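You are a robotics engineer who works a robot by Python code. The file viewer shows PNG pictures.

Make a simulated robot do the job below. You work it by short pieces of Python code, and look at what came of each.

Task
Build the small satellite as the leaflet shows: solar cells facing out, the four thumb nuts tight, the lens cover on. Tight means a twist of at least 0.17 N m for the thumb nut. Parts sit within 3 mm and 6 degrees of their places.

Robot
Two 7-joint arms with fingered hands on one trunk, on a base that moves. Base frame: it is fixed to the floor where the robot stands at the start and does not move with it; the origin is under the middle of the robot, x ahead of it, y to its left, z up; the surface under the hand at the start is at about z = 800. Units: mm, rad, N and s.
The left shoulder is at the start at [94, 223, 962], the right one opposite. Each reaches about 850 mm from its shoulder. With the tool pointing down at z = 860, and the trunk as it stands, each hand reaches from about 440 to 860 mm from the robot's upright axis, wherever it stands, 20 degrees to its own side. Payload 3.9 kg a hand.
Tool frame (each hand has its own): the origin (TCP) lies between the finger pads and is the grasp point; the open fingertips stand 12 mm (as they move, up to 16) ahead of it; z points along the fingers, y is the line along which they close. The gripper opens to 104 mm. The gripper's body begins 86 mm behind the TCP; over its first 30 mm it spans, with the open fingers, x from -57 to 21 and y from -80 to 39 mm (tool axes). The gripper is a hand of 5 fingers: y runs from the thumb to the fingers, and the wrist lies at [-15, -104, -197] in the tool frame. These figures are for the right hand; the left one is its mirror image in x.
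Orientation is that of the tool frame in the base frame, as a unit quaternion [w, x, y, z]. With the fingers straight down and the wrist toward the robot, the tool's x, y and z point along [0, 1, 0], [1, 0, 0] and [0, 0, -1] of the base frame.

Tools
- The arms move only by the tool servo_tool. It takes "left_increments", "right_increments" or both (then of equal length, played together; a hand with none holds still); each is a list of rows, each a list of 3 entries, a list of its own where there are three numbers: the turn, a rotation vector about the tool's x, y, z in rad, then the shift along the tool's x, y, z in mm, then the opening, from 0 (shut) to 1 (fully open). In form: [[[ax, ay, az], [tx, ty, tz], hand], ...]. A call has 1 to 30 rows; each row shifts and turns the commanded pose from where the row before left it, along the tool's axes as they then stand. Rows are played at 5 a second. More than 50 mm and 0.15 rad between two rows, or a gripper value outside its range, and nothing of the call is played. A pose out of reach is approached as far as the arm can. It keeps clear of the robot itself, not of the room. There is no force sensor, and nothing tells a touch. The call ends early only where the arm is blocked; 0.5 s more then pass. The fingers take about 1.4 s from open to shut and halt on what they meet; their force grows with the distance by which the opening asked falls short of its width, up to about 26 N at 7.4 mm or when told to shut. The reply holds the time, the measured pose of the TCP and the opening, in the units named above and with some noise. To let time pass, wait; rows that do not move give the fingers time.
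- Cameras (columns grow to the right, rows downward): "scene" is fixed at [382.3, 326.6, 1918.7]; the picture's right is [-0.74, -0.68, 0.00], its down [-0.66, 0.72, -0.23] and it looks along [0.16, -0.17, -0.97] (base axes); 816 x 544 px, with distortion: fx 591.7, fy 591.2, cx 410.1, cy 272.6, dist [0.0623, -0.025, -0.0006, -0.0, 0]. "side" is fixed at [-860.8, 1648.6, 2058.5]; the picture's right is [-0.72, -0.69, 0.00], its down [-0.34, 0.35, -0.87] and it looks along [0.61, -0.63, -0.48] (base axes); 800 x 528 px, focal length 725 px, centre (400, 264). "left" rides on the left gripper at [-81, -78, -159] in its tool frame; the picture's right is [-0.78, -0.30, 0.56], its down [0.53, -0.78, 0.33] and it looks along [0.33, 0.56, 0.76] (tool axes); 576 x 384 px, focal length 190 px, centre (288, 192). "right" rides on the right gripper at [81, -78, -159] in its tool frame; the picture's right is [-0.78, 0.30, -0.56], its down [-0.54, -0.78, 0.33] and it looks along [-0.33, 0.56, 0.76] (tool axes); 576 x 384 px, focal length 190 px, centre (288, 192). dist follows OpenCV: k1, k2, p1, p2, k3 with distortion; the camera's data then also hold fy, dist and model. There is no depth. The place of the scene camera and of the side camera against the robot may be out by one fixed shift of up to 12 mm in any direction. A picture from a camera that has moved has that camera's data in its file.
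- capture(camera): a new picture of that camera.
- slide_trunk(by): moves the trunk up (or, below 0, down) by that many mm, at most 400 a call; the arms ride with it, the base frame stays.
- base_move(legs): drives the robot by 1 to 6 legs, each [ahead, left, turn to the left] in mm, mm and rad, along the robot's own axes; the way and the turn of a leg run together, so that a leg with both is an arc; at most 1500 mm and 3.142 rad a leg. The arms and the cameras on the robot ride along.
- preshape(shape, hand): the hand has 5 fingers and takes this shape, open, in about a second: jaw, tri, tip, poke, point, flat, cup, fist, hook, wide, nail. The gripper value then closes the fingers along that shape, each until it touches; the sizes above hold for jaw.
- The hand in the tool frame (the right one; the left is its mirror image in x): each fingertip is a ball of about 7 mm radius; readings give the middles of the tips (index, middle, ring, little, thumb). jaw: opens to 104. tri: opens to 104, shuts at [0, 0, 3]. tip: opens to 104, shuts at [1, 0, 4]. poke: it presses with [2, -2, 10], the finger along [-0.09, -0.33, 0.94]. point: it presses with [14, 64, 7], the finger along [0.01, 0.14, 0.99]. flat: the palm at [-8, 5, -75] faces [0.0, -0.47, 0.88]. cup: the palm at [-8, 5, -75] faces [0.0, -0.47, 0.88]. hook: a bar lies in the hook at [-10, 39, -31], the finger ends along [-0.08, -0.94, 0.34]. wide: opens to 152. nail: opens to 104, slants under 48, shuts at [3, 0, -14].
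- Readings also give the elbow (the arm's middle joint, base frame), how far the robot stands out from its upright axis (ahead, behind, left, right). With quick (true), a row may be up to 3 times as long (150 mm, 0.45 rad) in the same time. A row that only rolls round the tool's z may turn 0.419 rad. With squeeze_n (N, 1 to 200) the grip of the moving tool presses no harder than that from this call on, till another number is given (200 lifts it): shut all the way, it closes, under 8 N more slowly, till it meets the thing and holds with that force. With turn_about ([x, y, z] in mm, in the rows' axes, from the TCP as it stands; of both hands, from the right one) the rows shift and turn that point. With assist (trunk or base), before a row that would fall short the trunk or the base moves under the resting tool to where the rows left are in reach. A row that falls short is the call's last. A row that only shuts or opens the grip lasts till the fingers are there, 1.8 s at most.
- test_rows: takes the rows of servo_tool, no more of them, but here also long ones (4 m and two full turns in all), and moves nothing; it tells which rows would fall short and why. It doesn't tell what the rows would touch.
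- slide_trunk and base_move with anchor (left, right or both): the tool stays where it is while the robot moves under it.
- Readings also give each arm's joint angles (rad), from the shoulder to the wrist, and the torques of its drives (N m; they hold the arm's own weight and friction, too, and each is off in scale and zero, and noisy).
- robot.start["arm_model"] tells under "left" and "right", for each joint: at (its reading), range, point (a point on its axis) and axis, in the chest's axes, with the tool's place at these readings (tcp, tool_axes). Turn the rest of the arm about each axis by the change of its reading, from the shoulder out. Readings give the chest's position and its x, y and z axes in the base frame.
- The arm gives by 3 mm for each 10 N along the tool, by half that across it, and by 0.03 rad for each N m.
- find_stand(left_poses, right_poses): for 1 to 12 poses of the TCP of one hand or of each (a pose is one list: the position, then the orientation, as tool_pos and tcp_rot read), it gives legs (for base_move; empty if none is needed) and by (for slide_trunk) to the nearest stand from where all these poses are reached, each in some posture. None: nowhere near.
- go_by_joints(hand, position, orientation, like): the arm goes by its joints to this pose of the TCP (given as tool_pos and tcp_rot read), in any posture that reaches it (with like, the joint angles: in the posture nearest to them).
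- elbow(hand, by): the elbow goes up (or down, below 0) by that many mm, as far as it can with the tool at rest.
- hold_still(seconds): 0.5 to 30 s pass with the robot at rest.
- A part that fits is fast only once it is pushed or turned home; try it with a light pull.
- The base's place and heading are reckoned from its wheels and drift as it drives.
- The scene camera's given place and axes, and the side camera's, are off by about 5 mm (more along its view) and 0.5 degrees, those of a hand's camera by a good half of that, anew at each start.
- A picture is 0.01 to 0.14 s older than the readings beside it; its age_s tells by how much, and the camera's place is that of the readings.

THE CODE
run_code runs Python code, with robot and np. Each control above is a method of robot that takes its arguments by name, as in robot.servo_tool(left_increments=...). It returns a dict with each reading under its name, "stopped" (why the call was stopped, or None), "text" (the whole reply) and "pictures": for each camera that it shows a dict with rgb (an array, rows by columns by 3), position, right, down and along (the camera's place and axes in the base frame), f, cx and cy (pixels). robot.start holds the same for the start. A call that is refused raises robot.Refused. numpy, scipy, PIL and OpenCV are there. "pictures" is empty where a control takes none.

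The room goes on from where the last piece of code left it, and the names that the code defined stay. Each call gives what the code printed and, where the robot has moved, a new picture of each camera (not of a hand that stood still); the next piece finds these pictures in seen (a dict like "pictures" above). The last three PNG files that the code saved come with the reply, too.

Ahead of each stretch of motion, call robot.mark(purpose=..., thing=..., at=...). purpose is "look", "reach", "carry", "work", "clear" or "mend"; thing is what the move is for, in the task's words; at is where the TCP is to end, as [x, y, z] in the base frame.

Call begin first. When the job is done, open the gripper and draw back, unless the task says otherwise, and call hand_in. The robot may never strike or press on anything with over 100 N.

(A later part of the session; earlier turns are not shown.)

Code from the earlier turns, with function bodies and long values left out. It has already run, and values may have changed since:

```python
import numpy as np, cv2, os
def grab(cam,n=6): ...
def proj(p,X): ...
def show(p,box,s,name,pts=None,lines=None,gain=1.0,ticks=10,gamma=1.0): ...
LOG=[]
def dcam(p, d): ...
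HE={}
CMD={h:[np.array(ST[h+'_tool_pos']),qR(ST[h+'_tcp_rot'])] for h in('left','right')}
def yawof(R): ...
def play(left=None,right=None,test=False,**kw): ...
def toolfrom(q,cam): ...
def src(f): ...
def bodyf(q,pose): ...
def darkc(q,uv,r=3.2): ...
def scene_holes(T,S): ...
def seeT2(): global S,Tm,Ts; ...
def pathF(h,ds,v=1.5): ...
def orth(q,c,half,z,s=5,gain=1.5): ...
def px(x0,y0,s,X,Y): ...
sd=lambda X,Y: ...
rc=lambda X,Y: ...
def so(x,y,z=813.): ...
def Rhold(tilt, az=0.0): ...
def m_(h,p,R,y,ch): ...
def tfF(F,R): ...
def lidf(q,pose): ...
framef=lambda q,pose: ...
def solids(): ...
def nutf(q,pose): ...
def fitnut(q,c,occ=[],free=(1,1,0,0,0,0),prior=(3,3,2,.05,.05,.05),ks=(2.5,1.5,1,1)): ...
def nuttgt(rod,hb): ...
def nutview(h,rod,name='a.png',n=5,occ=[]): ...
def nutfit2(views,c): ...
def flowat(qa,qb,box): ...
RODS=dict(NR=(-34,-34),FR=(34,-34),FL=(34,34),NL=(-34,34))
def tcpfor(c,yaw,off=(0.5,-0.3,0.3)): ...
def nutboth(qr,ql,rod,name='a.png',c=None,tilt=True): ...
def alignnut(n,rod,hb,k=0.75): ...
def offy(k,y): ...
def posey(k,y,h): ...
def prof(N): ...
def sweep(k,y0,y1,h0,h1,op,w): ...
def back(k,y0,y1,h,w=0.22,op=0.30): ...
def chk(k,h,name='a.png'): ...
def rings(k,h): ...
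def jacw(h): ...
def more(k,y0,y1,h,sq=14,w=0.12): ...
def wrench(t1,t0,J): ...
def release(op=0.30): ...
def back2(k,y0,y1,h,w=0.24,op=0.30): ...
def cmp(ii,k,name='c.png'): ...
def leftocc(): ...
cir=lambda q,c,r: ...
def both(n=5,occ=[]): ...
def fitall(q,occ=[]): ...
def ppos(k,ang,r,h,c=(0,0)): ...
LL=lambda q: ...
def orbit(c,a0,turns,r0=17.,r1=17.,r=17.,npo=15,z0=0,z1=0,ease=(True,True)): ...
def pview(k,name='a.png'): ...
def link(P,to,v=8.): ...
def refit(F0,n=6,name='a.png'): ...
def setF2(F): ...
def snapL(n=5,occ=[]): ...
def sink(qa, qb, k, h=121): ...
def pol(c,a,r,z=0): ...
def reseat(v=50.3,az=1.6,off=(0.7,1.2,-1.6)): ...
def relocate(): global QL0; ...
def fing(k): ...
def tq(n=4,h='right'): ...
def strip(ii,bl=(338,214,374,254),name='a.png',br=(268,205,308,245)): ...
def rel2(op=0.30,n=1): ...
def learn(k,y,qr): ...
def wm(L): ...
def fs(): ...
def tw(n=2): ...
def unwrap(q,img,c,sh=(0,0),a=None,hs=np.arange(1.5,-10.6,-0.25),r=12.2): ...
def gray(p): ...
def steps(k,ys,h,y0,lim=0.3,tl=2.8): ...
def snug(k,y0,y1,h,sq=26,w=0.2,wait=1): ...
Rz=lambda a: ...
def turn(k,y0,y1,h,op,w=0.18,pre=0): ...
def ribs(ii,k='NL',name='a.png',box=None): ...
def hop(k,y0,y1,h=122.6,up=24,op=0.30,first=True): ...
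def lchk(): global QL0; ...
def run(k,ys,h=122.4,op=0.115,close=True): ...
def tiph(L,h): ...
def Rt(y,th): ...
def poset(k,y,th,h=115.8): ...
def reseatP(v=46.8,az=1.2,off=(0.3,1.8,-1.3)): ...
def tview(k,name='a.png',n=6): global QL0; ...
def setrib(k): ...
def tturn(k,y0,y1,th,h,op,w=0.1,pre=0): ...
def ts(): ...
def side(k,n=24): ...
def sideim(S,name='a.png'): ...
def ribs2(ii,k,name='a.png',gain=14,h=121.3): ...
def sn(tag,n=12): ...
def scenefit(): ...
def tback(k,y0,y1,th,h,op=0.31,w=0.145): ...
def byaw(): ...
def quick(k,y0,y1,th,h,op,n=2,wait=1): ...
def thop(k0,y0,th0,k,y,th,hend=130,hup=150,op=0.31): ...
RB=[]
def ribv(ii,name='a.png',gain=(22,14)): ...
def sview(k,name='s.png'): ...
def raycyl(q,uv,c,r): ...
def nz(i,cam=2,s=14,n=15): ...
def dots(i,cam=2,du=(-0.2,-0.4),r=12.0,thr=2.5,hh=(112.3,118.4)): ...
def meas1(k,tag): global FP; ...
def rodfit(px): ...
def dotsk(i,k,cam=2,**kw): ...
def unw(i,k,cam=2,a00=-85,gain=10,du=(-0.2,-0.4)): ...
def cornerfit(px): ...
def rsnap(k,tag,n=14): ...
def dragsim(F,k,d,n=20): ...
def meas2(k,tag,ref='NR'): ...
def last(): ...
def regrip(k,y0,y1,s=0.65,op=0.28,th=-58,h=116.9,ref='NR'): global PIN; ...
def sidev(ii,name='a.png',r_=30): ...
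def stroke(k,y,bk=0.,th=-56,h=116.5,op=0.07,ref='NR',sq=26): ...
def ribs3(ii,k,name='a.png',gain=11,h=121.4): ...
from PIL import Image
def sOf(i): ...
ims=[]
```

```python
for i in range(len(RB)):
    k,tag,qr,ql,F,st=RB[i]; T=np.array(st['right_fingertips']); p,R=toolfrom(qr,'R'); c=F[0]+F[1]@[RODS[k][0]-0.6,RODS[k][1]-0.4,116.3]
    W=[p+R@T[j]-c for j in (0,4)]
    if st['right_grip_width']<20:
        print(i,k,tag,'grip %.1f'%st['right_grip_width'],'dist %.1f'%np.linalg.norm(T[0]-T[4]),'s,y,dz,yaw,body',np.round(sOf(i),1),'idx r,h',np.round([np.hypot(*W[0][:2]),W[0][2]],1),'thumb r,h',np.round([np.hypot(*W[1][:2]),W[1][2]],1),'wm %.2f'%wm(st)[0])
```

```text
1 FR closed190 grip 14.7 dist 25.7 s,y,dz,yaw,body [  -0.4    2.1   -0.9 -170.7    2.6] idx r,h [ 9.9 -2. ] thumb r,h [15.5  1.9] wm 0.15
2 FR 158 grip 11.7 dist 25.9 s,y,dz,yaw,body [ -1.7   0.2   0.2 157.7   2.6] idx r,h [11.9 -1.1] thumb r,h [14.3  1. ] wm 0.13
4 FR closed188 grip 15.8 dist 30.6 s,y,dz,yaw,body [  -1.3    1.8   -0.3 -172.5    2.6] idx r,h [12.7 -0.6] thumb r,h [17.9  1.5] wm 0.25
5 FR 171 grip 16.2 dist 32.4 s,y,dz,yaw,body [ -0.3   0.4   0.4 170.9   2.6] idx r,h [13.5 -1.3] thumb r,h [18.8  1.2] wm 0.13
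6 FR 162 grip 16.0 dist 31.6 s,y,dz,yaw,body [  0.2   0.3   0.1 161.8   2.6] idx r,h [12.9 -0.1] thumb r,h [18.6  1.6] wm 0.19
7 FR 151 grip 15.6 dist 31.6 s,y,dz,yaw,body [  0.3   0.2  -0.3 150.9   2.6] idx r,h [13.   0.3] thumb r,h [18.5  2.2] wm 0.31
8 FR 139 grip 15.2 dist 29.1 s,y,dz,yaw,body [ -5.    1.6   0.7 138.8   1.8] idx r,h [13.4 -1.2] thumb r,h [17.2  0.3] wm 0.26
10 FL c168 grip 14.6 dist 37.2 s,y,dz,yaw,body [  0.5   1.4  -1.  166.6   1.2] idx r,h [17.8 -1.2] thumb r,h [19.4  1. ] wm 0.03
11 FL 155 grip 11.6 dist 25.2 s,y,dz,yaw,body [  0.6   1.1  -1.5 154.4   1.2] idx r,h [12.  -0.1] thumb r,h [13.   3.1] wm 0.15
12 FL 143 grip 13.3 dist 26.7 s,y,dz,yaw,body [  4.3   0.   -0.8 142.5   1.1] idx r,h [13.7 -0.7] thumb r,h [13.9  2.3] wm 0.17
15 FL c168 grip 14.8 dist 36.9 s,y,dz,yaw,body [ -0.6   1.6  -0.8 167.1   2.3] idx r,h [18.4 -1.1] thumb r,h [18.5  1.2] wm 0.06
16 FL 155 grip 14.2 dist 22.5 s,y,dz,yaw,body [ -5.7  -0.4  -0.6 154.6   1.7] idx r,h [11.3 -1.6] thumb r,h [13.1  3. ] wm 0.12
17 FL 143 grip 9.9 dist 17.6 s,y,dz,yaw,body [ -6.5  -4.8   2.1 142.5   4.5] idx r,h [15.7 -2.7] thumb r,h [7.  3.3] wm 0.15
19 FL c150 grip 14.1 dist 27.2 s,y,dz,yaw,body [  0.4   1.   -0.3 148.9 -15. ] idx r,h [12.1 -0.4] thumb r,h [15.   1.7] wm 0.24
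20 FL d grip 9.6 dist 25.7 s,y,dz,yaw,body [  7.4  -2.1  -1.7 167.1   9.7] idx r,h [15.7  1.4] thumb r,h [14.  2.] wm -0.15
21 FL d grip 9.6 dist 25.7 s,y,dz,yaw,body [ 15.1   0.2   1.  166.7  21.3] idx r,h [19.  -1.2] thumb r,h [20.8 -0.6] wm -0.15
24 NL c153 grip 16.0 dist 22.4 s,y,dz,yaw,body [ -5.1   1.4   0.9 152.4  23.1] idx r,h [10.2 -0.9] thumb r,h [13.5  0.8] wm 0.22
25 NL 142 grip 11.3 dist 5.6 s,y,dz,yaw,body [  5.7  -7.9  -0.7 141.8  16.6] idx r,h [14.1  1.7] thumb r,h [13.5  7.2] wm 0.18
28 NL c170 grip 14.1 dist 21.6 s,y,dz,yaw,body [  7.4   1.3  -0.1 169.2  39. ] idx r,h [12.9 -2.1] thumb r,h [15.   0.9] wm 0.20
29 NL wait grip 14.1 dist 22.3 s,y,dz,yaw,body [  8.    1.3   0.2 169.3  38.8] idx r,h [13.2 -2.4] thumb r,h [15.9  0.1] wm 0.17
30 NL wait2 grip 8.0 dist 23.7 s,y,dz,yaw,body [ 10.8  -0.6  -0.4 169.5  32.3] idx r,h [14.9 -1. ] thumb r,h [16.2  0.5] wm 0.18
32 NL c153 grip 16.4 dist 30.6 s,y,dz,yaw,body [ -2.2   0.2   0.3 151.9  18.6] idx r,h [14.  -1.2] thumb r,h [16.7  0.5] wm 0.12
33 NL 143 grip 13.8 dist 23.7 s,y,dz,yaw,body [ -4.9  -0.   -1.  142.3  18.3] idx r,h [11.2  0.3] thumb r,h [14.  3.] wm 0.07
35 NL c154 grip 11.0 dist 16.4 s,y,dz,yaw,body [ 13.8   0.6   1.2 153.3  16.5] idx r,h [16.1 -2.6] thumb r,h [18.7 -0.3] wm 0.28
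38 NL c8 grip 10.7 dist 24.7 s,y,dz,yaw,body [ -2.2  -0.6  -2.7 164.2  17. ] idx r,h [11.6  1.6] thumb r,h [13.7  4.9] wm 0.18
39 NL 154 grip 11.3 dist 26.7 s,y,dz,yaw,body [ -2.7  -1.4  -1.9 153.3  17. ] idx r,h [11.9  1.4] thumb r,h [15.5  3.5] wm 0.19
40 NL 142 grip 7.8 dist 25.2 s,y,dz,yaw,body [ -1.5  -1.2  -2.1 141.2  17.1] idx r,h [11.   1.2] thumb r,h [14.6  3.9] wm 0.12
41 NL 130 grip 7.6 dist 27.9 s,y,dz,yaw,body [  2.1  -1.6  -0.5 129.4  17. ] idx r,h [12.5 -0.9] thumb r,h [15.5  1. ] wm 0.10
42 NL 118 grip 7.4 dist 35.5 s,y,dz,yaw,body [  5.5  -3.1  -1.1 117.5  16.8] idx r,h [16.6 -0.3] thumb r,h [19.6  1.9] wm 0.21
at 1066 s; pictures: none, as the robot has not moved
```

```python
print(len(LOG), type(LOG[-1]))
from scipy.spatial.transform import Rotation as Rot
def circ(P):
    A=np.c_[2*P[:,:2],np.ones(3)]; b=(P[:,:2]**2).sum(1); x=np.linalg.solve(A,b); return x[:2],np.sqrt(x[2]+x[0]**2+x[1]**2)
for i,L in enumerate(LOG):
    if 'right_fingertips' not in L: continue
    if L['t']>640 and L['right_grip_width']<26:
        T=np.array(L['right_fingertips']); q=L['right_tcp_rot']; R=Rot.from_quat([q[1],q[2],q[3],q[0]]).as_matrix()
        if R[2,2]>-0.9: continue
        s=''
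        if L['right_shape']=='tri':
            c,r=circ(T[[0,1,4]]); s='circ r %.1f c %s'%(r,c.round(1))
        print(i,'%.0f'%L['t'],L['right_shape'],np.round(L['right_tool_pos'],0),'yaw %.0f'%yawof(R),'grip',L['right_grip_width'],'d %.1f'%np.linalg.norm(T[0]-T[4]),s,'wm %.2f'%wm(L)[0])
```

```text
439 <class 'dict'>
250 642 poke [435. 182. 919.] yaw 99 grip 0.0 d 44.7  wm -0.04
251 648 poke [434. 182. 920.] yaw 99 grip 0.0 d 43.8  wm -0.16
252 655 poke [431. 183. 921.] yaw 99 grip 0.0 d 46.6  wm -0.12
253 660 poke [443. 138. 920.] yaw 99 grip 0.0 d 45.3  wm -0.17
254 671 poke [449. 145. 946.] yaw 99 grip 0.0 d 44.1  wm -0.10
255 674 poke [449. 145. 944.] yaw 99 grip 0.0 d 44.1  wm -0.08
256 676 poke [449. 145. 946.] yaw 99 grip 0.0 d 44.1  wm -0.09
257 676 poke [448. 145. 944.] yaw 99 grip 0.0 d 44.1  wm -0.05
258 680 poke [449. 117. 946.] yaw 99 grip 0.0 d 44.1  wm -0.04
259 682 poke [450. 113. 920.] yaw 99 grip 0.0 d 44.1  wm -0.07
260 688 poke [443. 113. 919.] yaw 99 grip 0.0 d 44.4  wm -0.05
261 696 poke [443. 112. 920.] yaw 99 grip 0.0 d 45.7  wm -0.10
262 699 poke [364.  79. 919.] yaw 99 grip 0.0 d 43.6  wm -0.03
263 703 poke [364.  80. 921.] yaw 99 grip 0.0 d 43.6  wm -0.09
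264 709 poke [326. 164. 921.] yaw 99 grip 0.0 d 43.7  wm -0.03
265 715 poke [335. 162. 920.] yaw 99 grip 0.0 d 41.1  wm -0.00
266 721 poke [335. 162. 920.] yaw 99 grip 0.0 d 42.8  wm -0.07
267 726 poke [367. 167. 920.] yaw 99 grip 0.0 d 44.1  wm -0.08
268 731 poke [349. 164. 961.] yaw -152 grip 0.0 d 44.1  wm 0.02
271 743 tri [348. 163. 920.] yaw 12 grip 14.1 d 30.7 circ r 16.2 c [-0.1  0.3] wm -0.05
274 753 tri [347. 170. 922.] yaw 12 grip 0.0 d 28.1 circ r 16.2 c [-9.4 -1.6] wm -0.04
283 764 tri [347. 157. 919.] yaw 48 grip 16.5 d 32.4 circ r 17.0 c [-0.4 -0.2] wm -0.04
284 765 tri [347. 157. 919.] yaw 41 grip 15.6 d 31.4 circ r 16.8 c [-1.3 -0.4] wm -0.01
285 766 tri [347. 157. 919.] yaw 34 grip 15.5 d 31.4 circ r 16.8 c [-1.3 -0.4] wm -0.01
286 767 tri [347. 158. 919.] yaw 20 grip 15.4 d 31.3 circ r 16.7 c [-1.2 -0.2] wm 0.04
287 768 tri [348. 158. 919.] yaw 6 grip 14.4 d 28.9 circ r 15.9 c [-2.3  0.1] wm -0.01
288 768 tri [347. 159. 920.] yaw -8 grip 13.5 d 29.3 circ r 16.0 c [-1.8  0.2] wm -0.01
289 769 tri [347. 159. 920.] yaw -9 grip 13.5 d 29.3 circ r 16.0 c [-1.8  0.2] wm -0.02
293 776 tri [347. 155. 922.] yaw 140 grip 13.3 d 29.8 circ r 15.6 c [0.6 0.5] wm 0.02
294 778 tri [347. 156. 922.] yaw 120 grip 13.3 d 30.2 circ r 15.9 c [-1.1  1.1] wm -0.03
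295 779 tri [347. 156. 922.] yaw 100 grip 13.3 d 32.2 circ r 16.6 c [-0.1 -0.5] wm -0.12
296 780 tri [347. 156. 922.] yaw 80 grip 13.3 d 31.9 circ r 16.5 c [-0.9 -0.6] wm -0.01
297 781 tri [346. 157. 921.] yaw 60 grip 13.2 d 30.7 circ r 16.0 c [-0.9 -0.1] wm -0.01
298 783 tri [346. 157. 922.] yaw 8 grip 13.3 d 29.6 circ r 15.7 c [-0.7  0.9] wm -0.00
301 791 tri [350. 158. 922.] yaw -152 grip 14.5 d 32.6 circ r 16.6 c [0.8 0.1] wm 0.01
302 792 tri [350. 158. 921.] yaw 180 grip 13.6 d 31.2 circ r 16.0 c [0.2 0.7] wm 0.02
303 794 tri [348. 157. 920.] yaw 152 grip 12.0 d 28.2 circ r 14.3 c [1.1 1. ] wm 0.06
304 795 tri [347. 156. 920.] yaw 124 grip 12.1 d 27.8 circ r 14.0 c [0.  0.5] wm -0.10
305 796 tri [348. 156. 920.] yaw 124 grip 12.0 d 28.7 circ r 14.3 c [1.1 1.2] wm -0.08
309 802 tri [347. 155. 921.] yaw 50 grip 16.0 d 31.9 circ r 16.8 c [-1.   0.1] wm -0.06
310 803 tri [346. 155. 921.] yaw 41 grip 14.4 d 30.7 circ r 16.4 c [-1.2  0.2] wm 0.01
311 803 tri [346. 156. 921.] yaw 32 grip 15.2 d 31.4 circ r 16.5 c [-1.2  0.3] wm 0.07
312 804 tri [346. 156. 921.] yaw 23 grip 15.1 d 30.0 circ r 15.6 c [-1.1  1.2] wm 0.04
313 805 tri [346. 156. 921.] yaw 14 grip 14.7 d 26.9 circ r 14.4 c [-0.8  1.2] wm 0.07
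314 806 tri [347. 155. 921.] yaw 5 grip 14.4 d 26.9 circ r 15.0 c [-2.1  1.7] wm 0.11
315 807 tri [347. 155. 921.] yaw -4 grip 14.3 d 26.9 circ r 15.0 c [-2.1  1.7] wm 0.07
316 807 tri [346. 155. 921.] yaw -4 grip 14.3 d 26.9 circ r 15.0 c [-2.1  1.7] wm 0.03
317 808 tri [346. 155. 921.] yaw -4 grip 14.3 d 26.9 circ r 15.0 c [-2.1  1.7] wm 0.02
320 812 tri [347. 154. 920.] yaw 58 grip 17.8 d 35.5 circ r 18.7 c [-1.4 -1.3] wm -0.02
321 813 tri [346. 154. 920.] yaw 46 grip 16.7 d 32.2 circ r 16.8 c [-1.1  0.1] wm 0.08
322 814 tri [346. 155. 920.] yaw 34 grip 14.9 d 31.0 circ r 16.1 c [-1.2 -0.7] wm 0.12
323 815 tri [346. 155. 920.] yaw 26 grip 14.3 d 27.1 circ r 14.6 c [-1.3  1.4] wm 0.01
324 816 tri [347. 155. 920.] yaw 18 grip 11.6 d 26.5 circ r 14.6 c [-1.2  1.8] wm 0.05
325 817 tri [346. 156. 921.] yaw 10 grip 11.5 d 26.5 circ r 14.5 c [-1.5  2.3] wm 0.11
327 821 tri [345. 157. 919.] yaw 22 grip 11.8 d 17.5 circ r 13.3 c [-5.8  1.2] wm -0.02
333 839 tri [331. 146. 919.] yaw 79 grip 16.0 d 31.6 circ r 16.3 c [0.5 1.3] wm 0.08
334 841 tri [347. 176. 918.] yaw 60 grip 15.9 d 32.7 circ r 16.9 c [0.  0.1] wm 0.00
335 844 tri [348. 175. 920.] yaw 60 grip 14.9 d 32.3 circ r 16.9 c [-0.   0.3] wm -0.05
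336 846 tri [347. 178. 920.] yaw 42 grip 13.3 d 30.0 circ r 16.5 c [-3.   0.3] wm 0.03
337 846 tri [347. 178. 918.] yaw 30 grip 13.5 d 25.5 circ r 16.5 c [-2.8 -0. ] wm 0.11
338 847 tri [347. 180. 919.] yaw 18 grip 13.6 d 24.5 circ r 16.6 c [-5.3  0.9] wm 0.05
339 848 tri [346. 180. 919.] yaw 6 grip 12.9 d 23.9 circ r 16.6 c [-6.7  1.5] wm 0.12
341 859 tri [418. 184. 921.] yaw 135 grip 16.2 d 32.3 circ r 17.0 c [-1.1  0.5] wm 0.00
342 861 tri [415. 184. 922.] yaw 70 grip 16.1 d 29.7 circ r 15.9 c [-2.4  1. ] wm 0.18
343 863 tri [415. 190. 923.] yaw 10 grip 15.0 d 24.5 circ r 16.5 c [-6.1  0.2] wm 0.04
345 874 tri [426. 116. 922.] yaw 110 grip 14.1 d 32.8 circ r 17.0 c [-0.4  2.1] wm -0.05
346 876 tri [425. 115. 920.] yaw 55 grip 14.1 d 31.8 circ r 16.1 c [1.6 1.8] wm -0.06
347 878 tri [426. 116. 921.] yaw 10 grip 14.0 d 30.9 circ r 16.0 c [-0.7  1.8] wm 0.00
349 885 tri [427. 115. 922.] yaw 150 grip 16.5 d 31.2 circ r 16.4 c [-0.9  1.2] wm -0.05
350 887 tri [427. 116. 921.] yaw 105 grip 16.6 d 31.2 circ r 16.4 c [-0.9  1.2] wm -0.05
351 889 tri [427. 116. 921.] yaw 60 grip 16.5 d 31.4 circ r 16.3 c [0.2 0.6] wm -0.05
352 891 tri [425. 116. 922.] yaw 15 grip 16.2 d 30.6 circ r 15.7 c [-0.4  0.9] wm 0.05
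354 898 tri [427. 116. 921.] yaw 135 grip 16.2 d 30.2 circ r 15.7 c [0.1 1.5] wm -0.04
355 899 tri [427. 116. 921.] yaw 100 grip 16.3 d 31.3 circ r 16.0 c [-0.3  1.1] wm -0.08
356 900 tri [425. 116. 919.] yaw 70 grip 16.4 d 29.1 circ r 15.5 c [-2.1  1.4] wm 0.08
357 902 tri [424. 115. 922.] yaw 40 grip 12.8 d 21.2 circ r 13.2 c [-1.8  2.2] wm 0.01
359 914 tri [357. 106. 920.] yaw 15 grip 16.2 d 30.6 circ r 15.8 c [0.7 1. ] wm 0.01
361 923 tri [358. 105. 920.] yaw 110 grip 15.2 d 31.2 circ r 16.2 c [0.2 0.8] wm -0.11
362 925 tri [357. 105. 920.] yaw 55 grip 15.7 d 29.9 circ r 15.7 c [-0.7  1.4] wm -0.08
363 926 tri [357. 106. 920.] yaw 15 grip 15.1 d 30.8 circ r 15.8 c [-0.5  1. ] wm -0.03
365 935 tri [358. 106. 919.] yaw 150 grip 17.0 d 29.7 circ r 15.6 c [0.4 3. ] wm -0.07
366 936 tri [358. 106. 920.] yaw 110 grip 14.8 d 29.2 circ r 15.4 c [-0.7  2.2] wm -0.04
367 938 tri [358. 105. 922.] yaw 75 grip 12.6 d 29.6 circ r 14.9 c [0.9 1.8] wm -0.08
at 1066 s; pictures: none, as the robot has not moved
```

```python
robot.mark(purpose='reach',thing='thumb nut (near left)',at=[float(x) for x in poset('NL',160,-56,115.8)[0]])
regrip('NL',118,160,s=0.5,op=0.28,th=-56,h=115.8)
print(np.round(sOf(len(RB)-1),1))
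```

```text
t 1066.6 right pos [339.  167.6 916.5] yaw 117.6 err [ 0.3 -1.2 -1. ] rot [ 3. -2. -7.] grip 26.5 q [ 0.23  0.69 -1.    2.25  0.65 -0.63 -1.29]
   body [387.1 144.7] 16.89
   body [387.1 144.7] 16.89
t 1068.3 right pos [342.1 164.1 917.6] yaw 159.3 err [ 1.1 -2.6 -0.1] rot [  7.  -2. -12.] grip 27.5 q [ 0.72  0.72 -1.22  1.88  1.94 -0.93 -2.47]
  tw 0.134 t [8.37, 3.19, 6.48, 4.43, 0.54, 0.13, 0.04] tips [[1.9, 18.2, 3.9], [0.1, -22.6, 3.2]] grip 27.5 L [0.04, -0.79, 0.07]
   body [387.1 144.5] 17.09
43 o160 nut in tool [0.4 0.4 3.5] s 0.5 tips h [114.8, 116.7] yaw 158.6 seen-cmd [ 2.5 -2.8  0.7]
43 o160 view -87 (off-view, phase, strength) [(-36, 3.2, 10), (12, 15.7, 9), (13, 16.1, 11), (21, 6.8, 3), (29, 15.0, 6), (38, 5.6, 8)]
43 o160 view 126 (off-view, phase, strength) [(-41, 14.5, 7), (-39, 16.3, 6), (-5, 14.4, 4), (20, 3.0, 3)]
   ref NR [(-39, 11.5), (-3, 11.4), (-3, 11.5), (9, 4.9), (9, 4.9), (15, 11.2), (27, 5.5), (27, 5.5), (27, 5.5)]
[  0.5   0.4  -0.1 158.6  17.1]
at 1068 s; pictures: scene, right, side, s_.png
```

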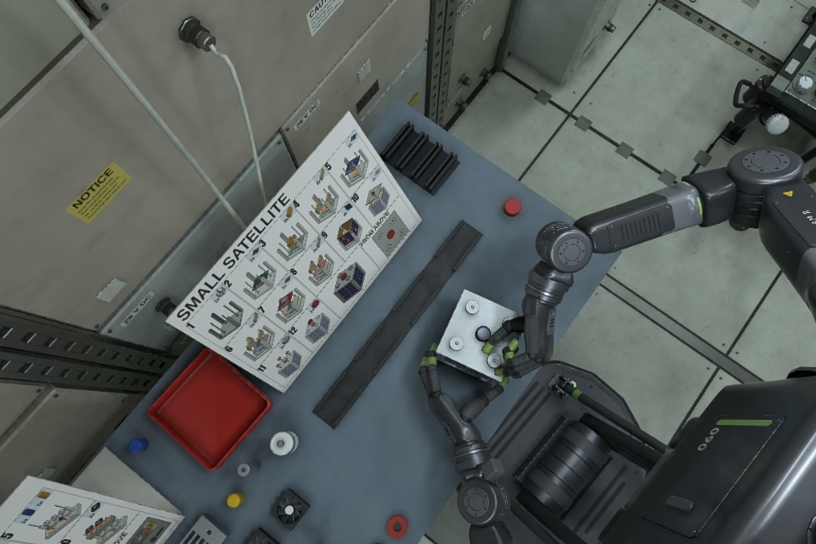

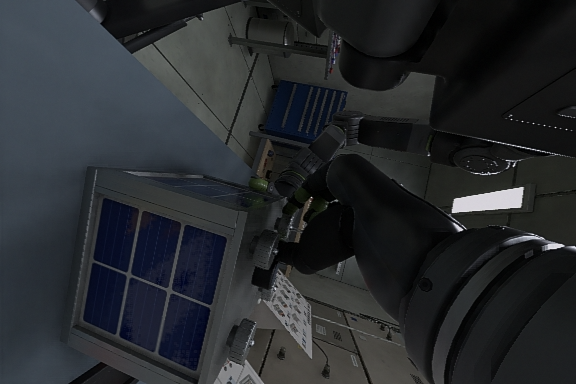

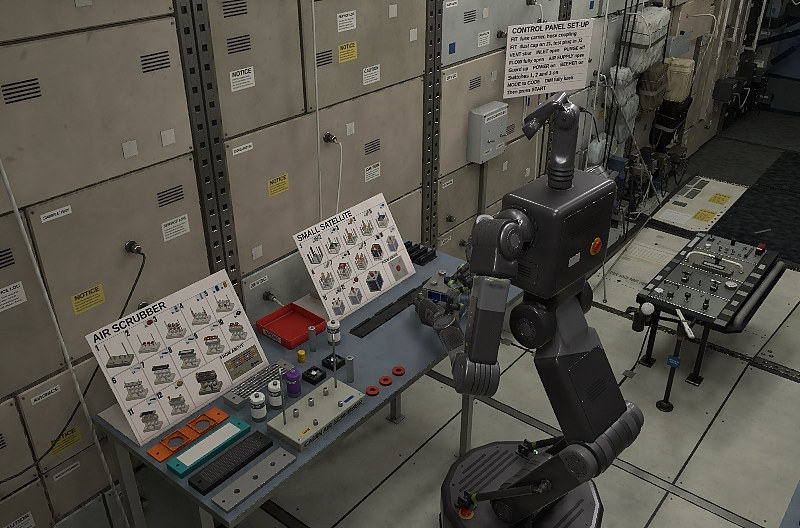

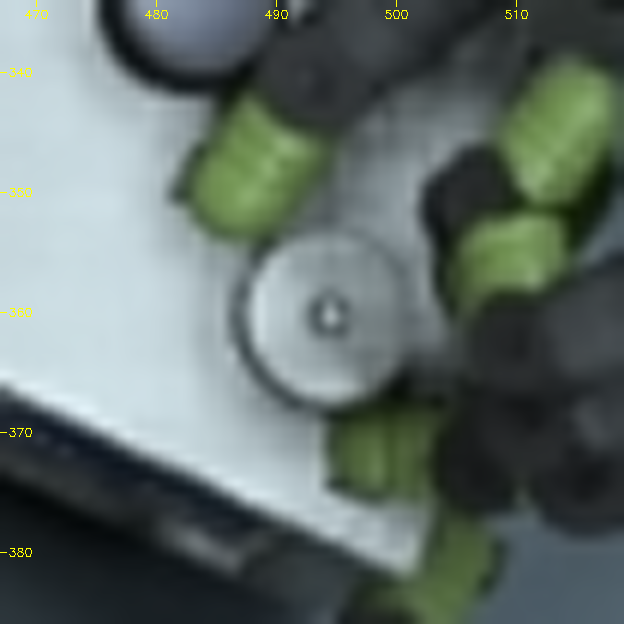

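```python
robot.mark(purpose='work',thing='thumb nut (near left)',at=[float(x) for x in poset('NL',120,-56,115.8)[0]])
p,R=CMD['right']; play(right=[(p,R,0.07)],squeeze_n=8); meas2('NL','c8'); print(np.round(sOf(len(RB)-1),1))
```

```text
t 1069.1 right pos [342.3 162.6 918. ] yaw 159.4 err [ 1.3 -4.1  0.3] rot [  9.  -2. -10.] grip 13.6 q [ 0.72  0.72 -1.22  1.88  1.95 -0.93 -2.47]
  tw 0.144 t [7.91, 2.27, 5.95, 4.01, 0.7, 0.13, 0.03] tips [[1.2, 18.3, 5.3], [-0.2, -18.0, 2.9]] grip 13.6 L [0.02, -0.85, 0.03]
   body [387.1 144.6] 17.02
44 c8 nut in tool [0.3 0.4 3.2] s 0.2 tips h [114.3, 117.0] yaw 158.9 seen-cmd [ 2.7 -2.4  0.5]
44 c8 view -87 (off-view, phase, strength) [(-36, 4.3, 7), (-22, 0.1, 3), (1, 4.9, 5), (12, 15.7, 4), (13, 16.7, 8), (19, 4.9, 5), (30, 16.0, 8)]
44 c8 view 126 (off-view, phase, strength) [(-43, 11.8, 4), (-40, 15.2, 6), (-6, 13.5, 6), (12, 12.8, 3)]
   ref NR [(-24, 8.7), (-6, 8.6), (-6, 8.7), (6, 2.1), (6, 2.1), (12, 8.3), (12, 8.3), (12, 8.4), (24, 2.3), (24, 2.3), (42, 2.5), (42, 2.5)]
[  0.2   0.4   0.1 158.9  17. ]
at 1069 s; pictures: scene, right, side, s_.png
```

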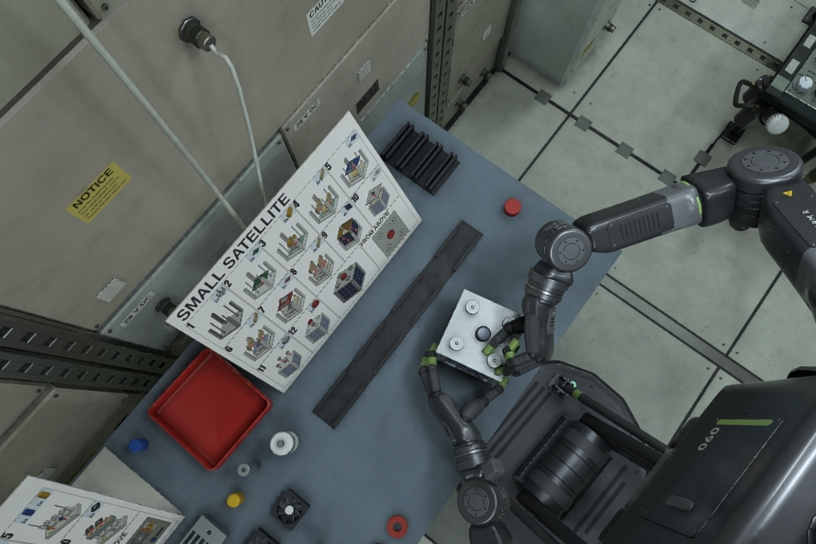

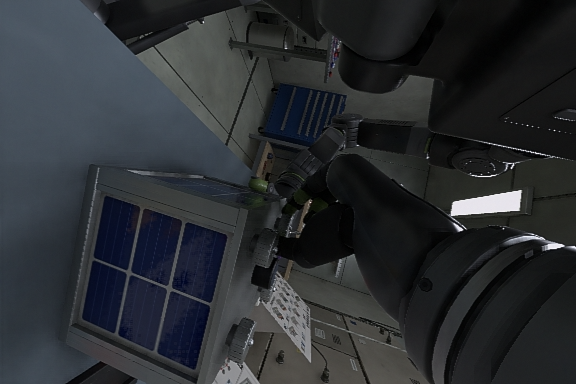

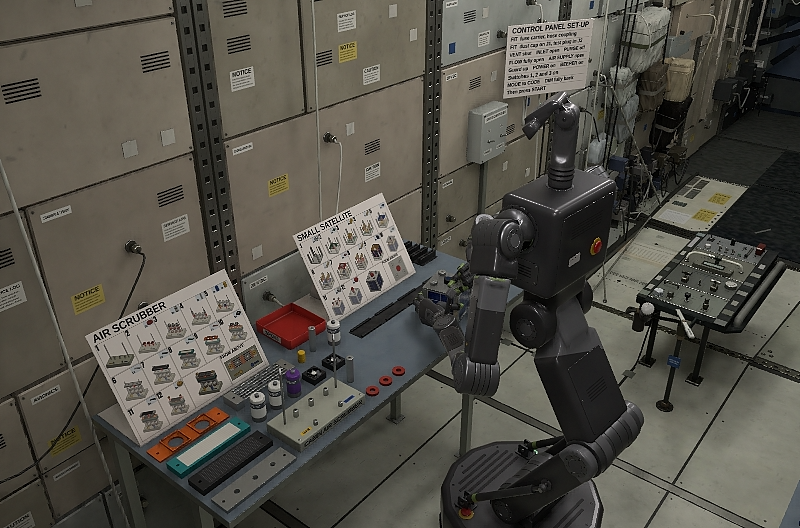

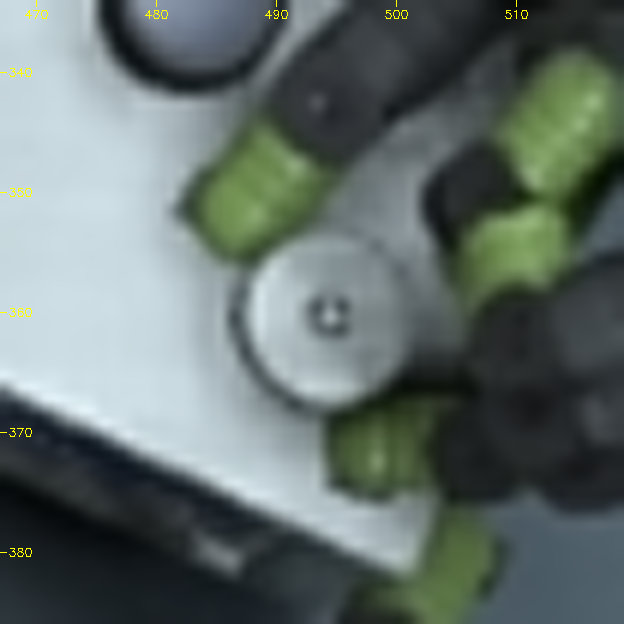

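```python
stroke('NL',148,bk=0.5,h=115.8,sq=14)
print(np.round(sOf(len(RB)-1),1))
```

```text
t 1069.8 right pos [342.8 166.1 916.8] yaw 147.8 err [ 2.5 -0.4 -0.9] rot [ 6. -2. -3.] grip 14.8 q [ 0.67  0.78 -1.25  2.    1.78 -0.7  -2.25]
  tw 0.140 t [6.28, 5.36, 5.08, 4.79, 0.54, -0.19, 0.12] tips [[1.7, 15.1, 3.7], [-1.0, -19.2, 3.8]] grip 14.8 L [-0.09, -0.63, -0.02]
   body [387.  144.4] 17.04
45 148 nut in tool [ 1.  -0.6  2.4] s -0.8 tips h [115.0, 117.2] yaw 147.5 seen-cmd [ 2.6 -0.9  0.6]
45 148 view -99 (off-view, phase, strength) [(-42, 4.2, 8), (-41, 4.9, 9), (-23, 5.4, 6), (-11, 17.3, 4), (13, 5.6, 5), (14, 6.0, 5), (40, 14.0, 3), (43, 17.7, 7)]
45 148 view 126 (off-view, phase, strength) [(-31, 5.4, 3), (-31, 5.5, 3), (-10, 8.3, 5), (42, 6.2, 3)]
   ref NR [(-43, 9.3), (-41, 10.7), (-6, 10.0), (-6, 10.1), (6, 4.0), (12, 10.1), (12, 10.2), (12, 10.3), (24, 3.7), (24, 3.9), (24, 4.0), (42, 3.7)]
[ -0.8  -0.6  -0.  147.5  17. ]
at 1070 s; pictures: scene, right, side, s_.png
```

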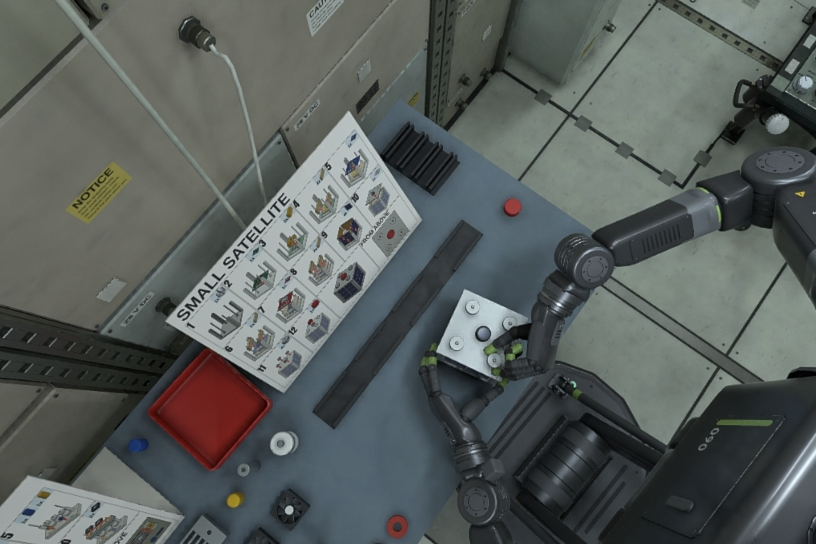

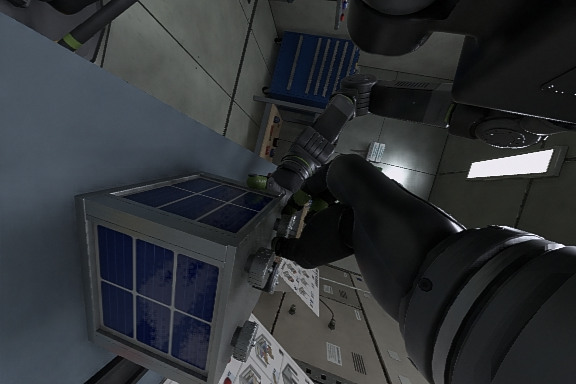

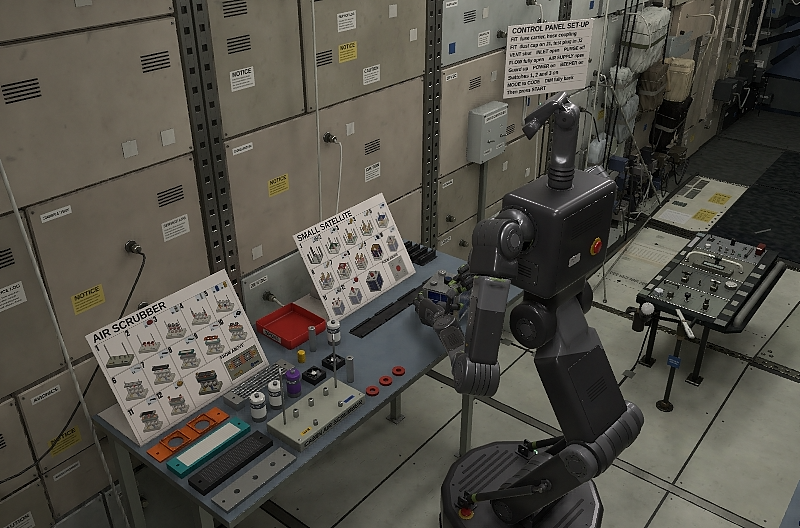

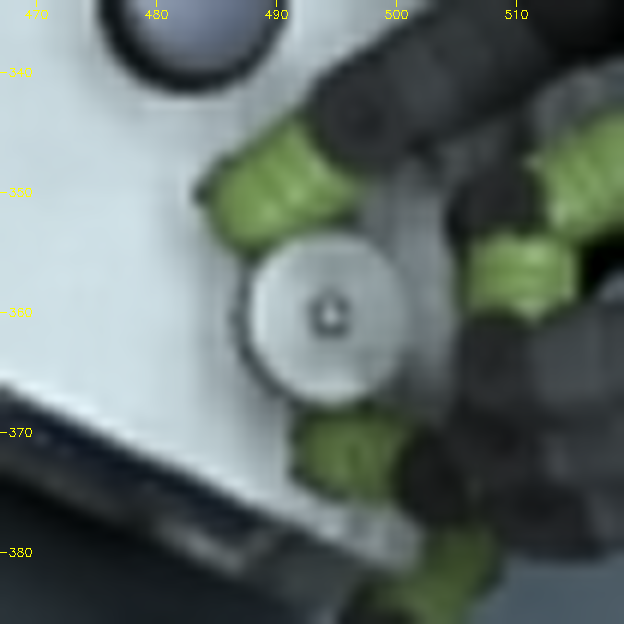

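```python
stroke('NL',136,bk=0.6,h=115.8,sq=26)
print(np.round(sOf(len(RB)-1),1))
```

```text
t 1070.6 right pos [344.5 170.8 918.7] yaw 135.5 err [4.9 3.9 1. ] rot [ 5. -3. -8.] grip 8.1 q [ 0.66  0.8  -1.32  2.12  1.38 -0.48 -1.82]
  tw 0.147 t [5.6, 11.21, 4.83, 2.99, 0.09, -0.39, 0.2] tips [[2.5, 5.0, 2.1], [-3.5, 2.0, -3.6]] grip 8.1 L [0.16, 1.32, 0.24]
   body [383.1 139.6] 17.26
46 136 nut in tool [ 8.4  0.2 -6.6] s -12.5 tips h [116.4, 124.5] yaw 134.8 seen-cmd [7.9 1.8 1.7]
46 136 view -110 (off-view, phase, strength) [(-33, 1.6, 6), (-15, 2.2, 11), (3, 2.1, 5), (3, 2.5, 6), (21, 2.3, 5), (22, 2.7, 5), (32, 13.0, 7), (32, 13.4, 15)]
46 136 view 125 (off-view, phase, strength) [(-16, 1.7, 3), (-12, 6.0, 3), (3, 3.4, 3), (21, 2.6, 6)]
   ref NR [(1, 0.6), (19, 0.7), (19, 0.9), (26, 7.5), (26, 7.8), (37, 0.1), (37, 0.9), (38, 1.6)]
[-12.5   0.2  -1.2 134.8  17.3]
at 1071 s; pictures: scene, right, left, side, s_.png
```

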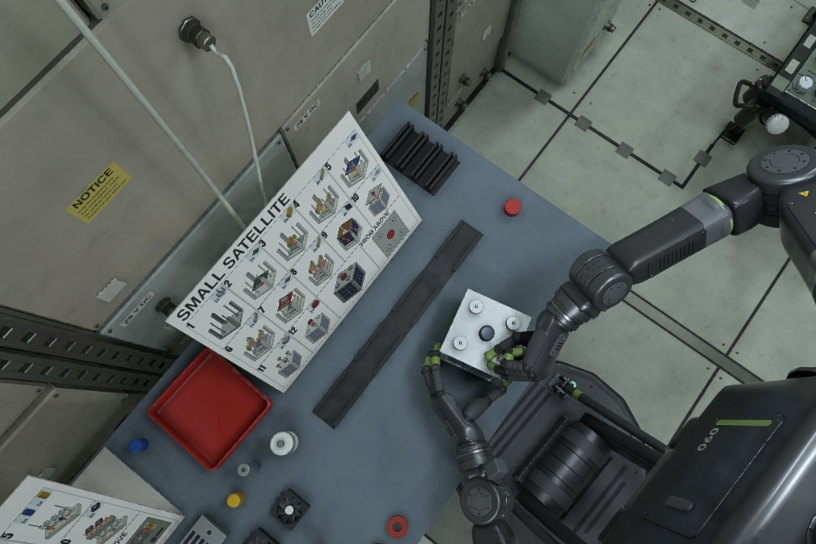

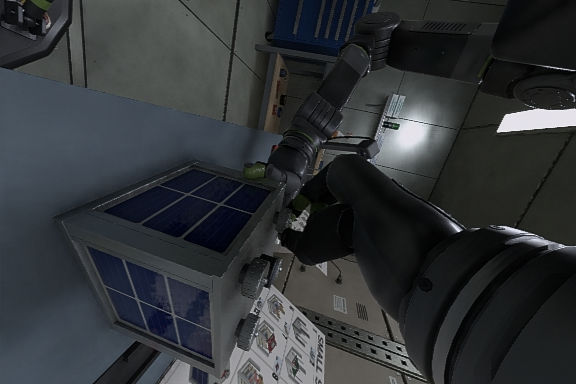

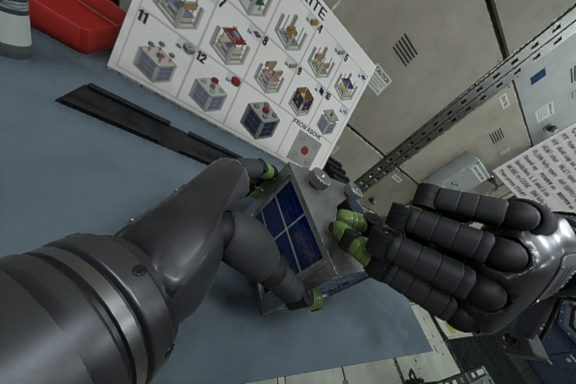

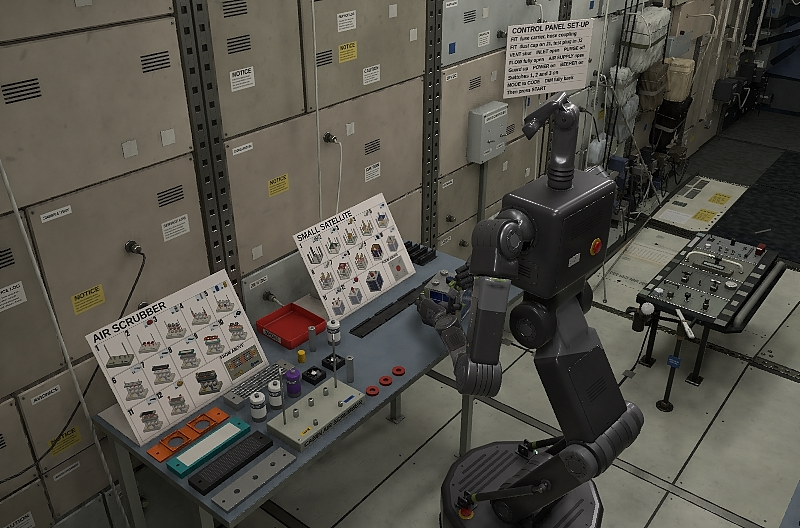

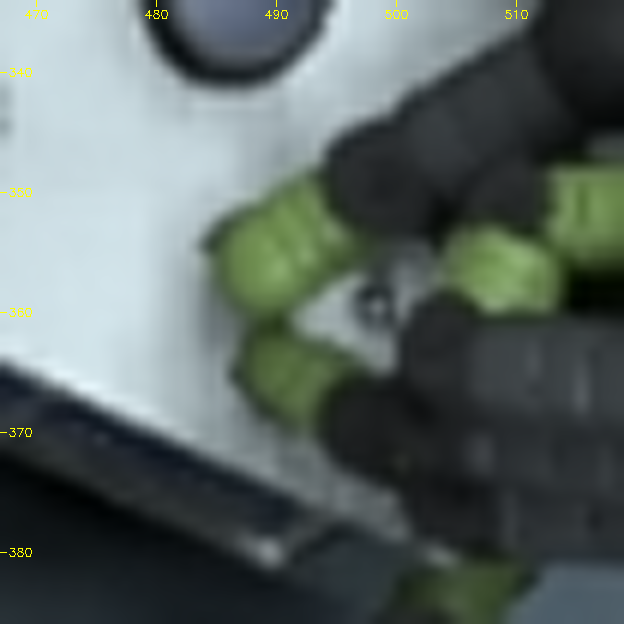

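```python
robot.mark(purpose='clear',thing='thumb nut (near left)',at=[float(x) for x in CMD['right'][0]])
p,R=CMD['right']; play(right=[(p,R,0.30)],squeeze_n=26); meas2('NL','o136'); print(np.round(sOf(len(RB)-1),1))
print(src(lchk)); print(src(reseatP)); lchk()
```

```text
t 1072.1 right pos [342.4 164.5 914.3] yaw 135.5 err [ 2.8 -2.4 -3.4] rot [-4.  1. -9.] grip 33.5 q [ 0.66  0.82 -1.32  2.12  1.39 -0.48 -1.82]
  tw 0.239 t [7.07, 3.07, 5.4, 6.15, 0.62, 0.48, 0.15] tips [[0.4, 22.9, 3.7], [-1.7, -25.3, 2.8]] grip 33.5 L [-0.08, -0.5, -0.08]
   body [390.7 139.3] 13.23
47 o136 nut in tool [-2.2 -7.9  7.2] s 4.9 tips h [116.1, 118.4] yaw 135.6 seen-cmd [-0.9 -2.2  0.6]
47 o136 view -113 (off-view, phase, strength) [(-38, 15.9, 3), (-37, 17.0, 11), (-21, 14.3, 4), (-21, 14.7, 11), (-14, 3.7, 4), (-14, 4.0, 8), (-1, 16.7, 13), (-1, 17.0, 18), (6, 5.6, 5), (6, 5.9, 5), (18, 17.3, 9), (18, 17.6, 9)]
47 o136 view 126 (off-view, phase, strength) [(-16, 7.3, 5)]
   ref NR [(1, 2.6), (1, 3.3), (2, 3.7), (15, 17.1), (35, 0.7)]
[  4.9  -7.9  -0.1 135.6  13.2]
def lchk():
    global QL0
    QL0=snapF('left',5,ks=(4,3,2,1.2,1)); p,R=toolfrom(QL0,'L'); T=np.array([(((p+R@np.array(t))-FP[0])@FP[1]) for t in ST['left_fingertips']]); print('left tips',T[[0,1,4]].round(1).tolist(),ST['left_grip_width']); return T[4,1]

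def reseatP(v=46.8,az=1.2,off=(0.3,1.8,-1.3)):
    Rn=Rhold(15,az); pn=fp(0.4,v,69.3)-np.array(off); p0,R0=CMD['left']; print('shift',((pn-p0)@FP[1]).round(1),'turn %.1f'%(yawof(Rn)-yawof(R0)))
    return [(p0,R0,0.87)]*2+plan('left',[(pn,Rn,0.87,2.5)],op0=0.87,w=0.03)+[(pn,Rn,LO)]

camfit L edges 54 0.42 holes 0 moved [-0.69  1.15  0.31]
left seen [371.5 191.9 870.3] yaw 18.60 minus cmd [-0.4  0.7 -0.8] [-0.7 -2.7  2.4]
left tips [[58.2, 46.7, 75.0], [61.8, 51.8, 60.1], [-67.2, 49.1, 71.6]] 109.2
at 1072 s; pictures: scene, right, left, side, s_.png
```

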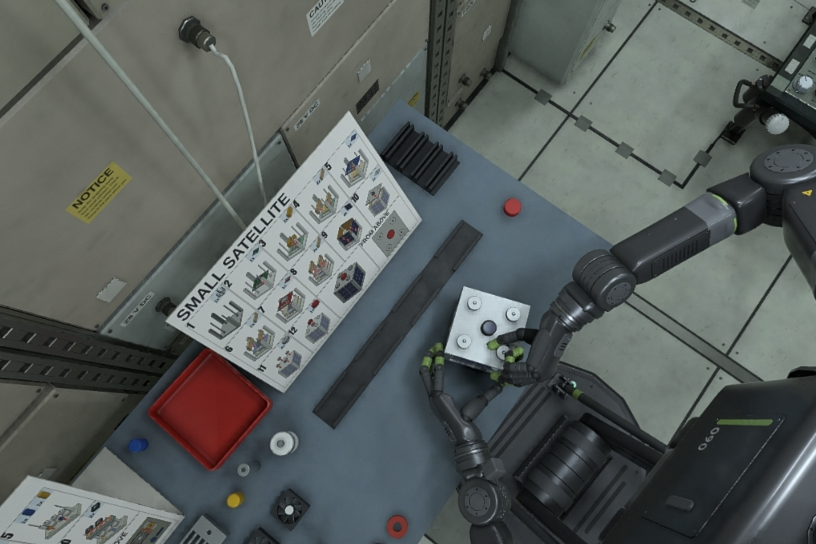

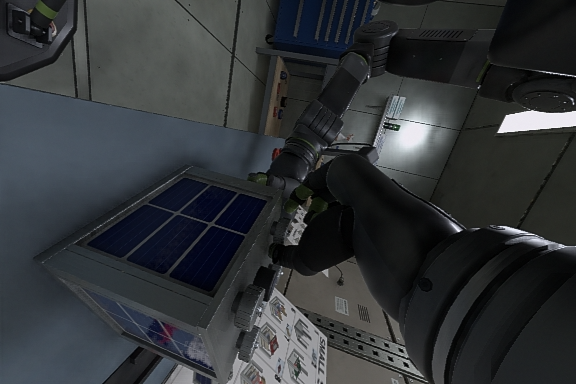

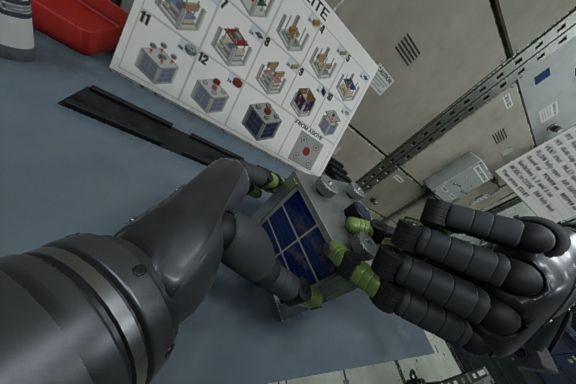

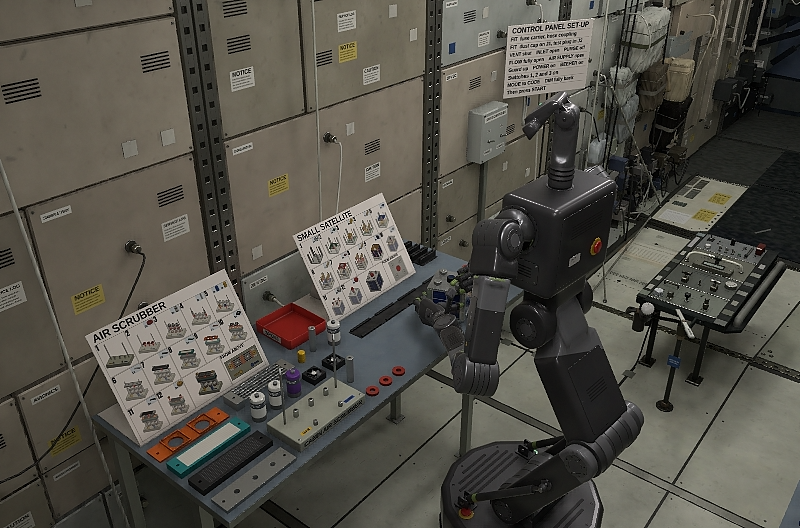

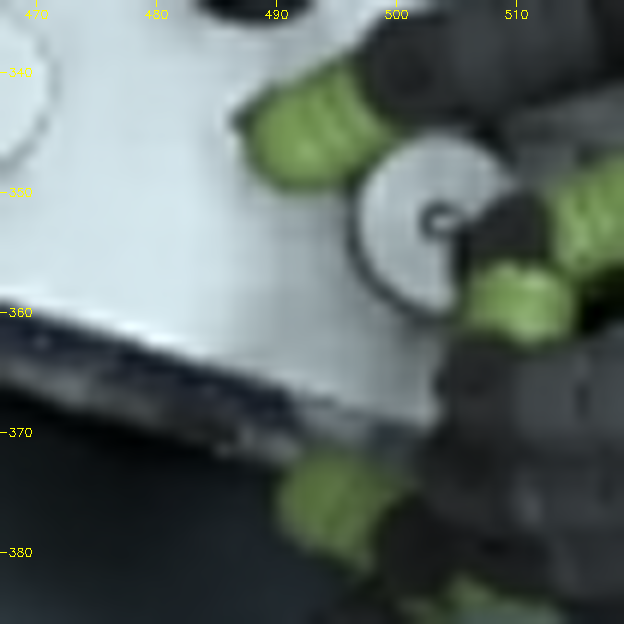

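```python
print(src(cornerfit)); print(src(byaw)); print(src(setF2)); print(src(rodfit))
qs=dcam(grab('scene',8),HE['S']); show(qs,[420,270,560,410],7,'a.png')
```

```text
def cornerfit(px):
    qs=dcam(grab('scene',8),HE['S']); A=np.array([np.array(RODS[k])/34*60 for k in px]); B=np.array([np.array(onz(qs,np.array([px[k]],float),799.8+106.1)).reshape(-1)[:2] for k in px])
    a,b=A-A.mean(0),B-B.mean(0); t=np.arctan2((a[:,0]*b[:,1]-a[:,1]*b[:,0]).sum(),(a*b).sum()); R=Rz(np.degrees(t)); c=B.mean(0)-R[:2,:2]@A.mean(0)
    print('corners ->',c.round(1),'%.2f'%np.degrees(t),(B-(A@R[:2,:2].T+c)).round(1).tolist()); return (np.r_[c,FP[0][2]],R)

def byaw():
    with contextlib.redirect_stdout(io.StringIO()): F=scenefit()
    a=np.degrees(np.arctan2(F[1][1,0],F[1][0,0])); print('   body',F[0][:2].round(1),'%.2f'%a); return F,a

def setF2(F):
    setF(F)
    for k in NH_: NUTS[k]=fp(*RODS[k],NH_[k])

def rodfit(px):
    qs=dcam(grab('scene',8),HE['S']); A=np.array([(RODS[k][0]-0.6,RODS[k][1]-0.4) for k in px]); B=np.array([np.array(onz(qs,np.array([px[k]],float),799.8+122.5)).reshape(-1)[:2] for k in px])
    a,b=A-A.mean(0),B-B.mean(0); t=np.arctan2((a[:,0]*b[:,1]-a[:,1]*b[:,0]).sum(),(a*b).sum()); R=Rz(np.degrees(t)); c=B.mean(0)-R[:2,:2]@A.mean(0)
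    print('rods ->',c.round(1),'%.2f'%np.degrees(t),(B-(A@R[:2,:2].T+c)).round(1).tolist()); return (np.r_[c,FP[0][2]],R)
at 1072 s; pictures: a.png
```

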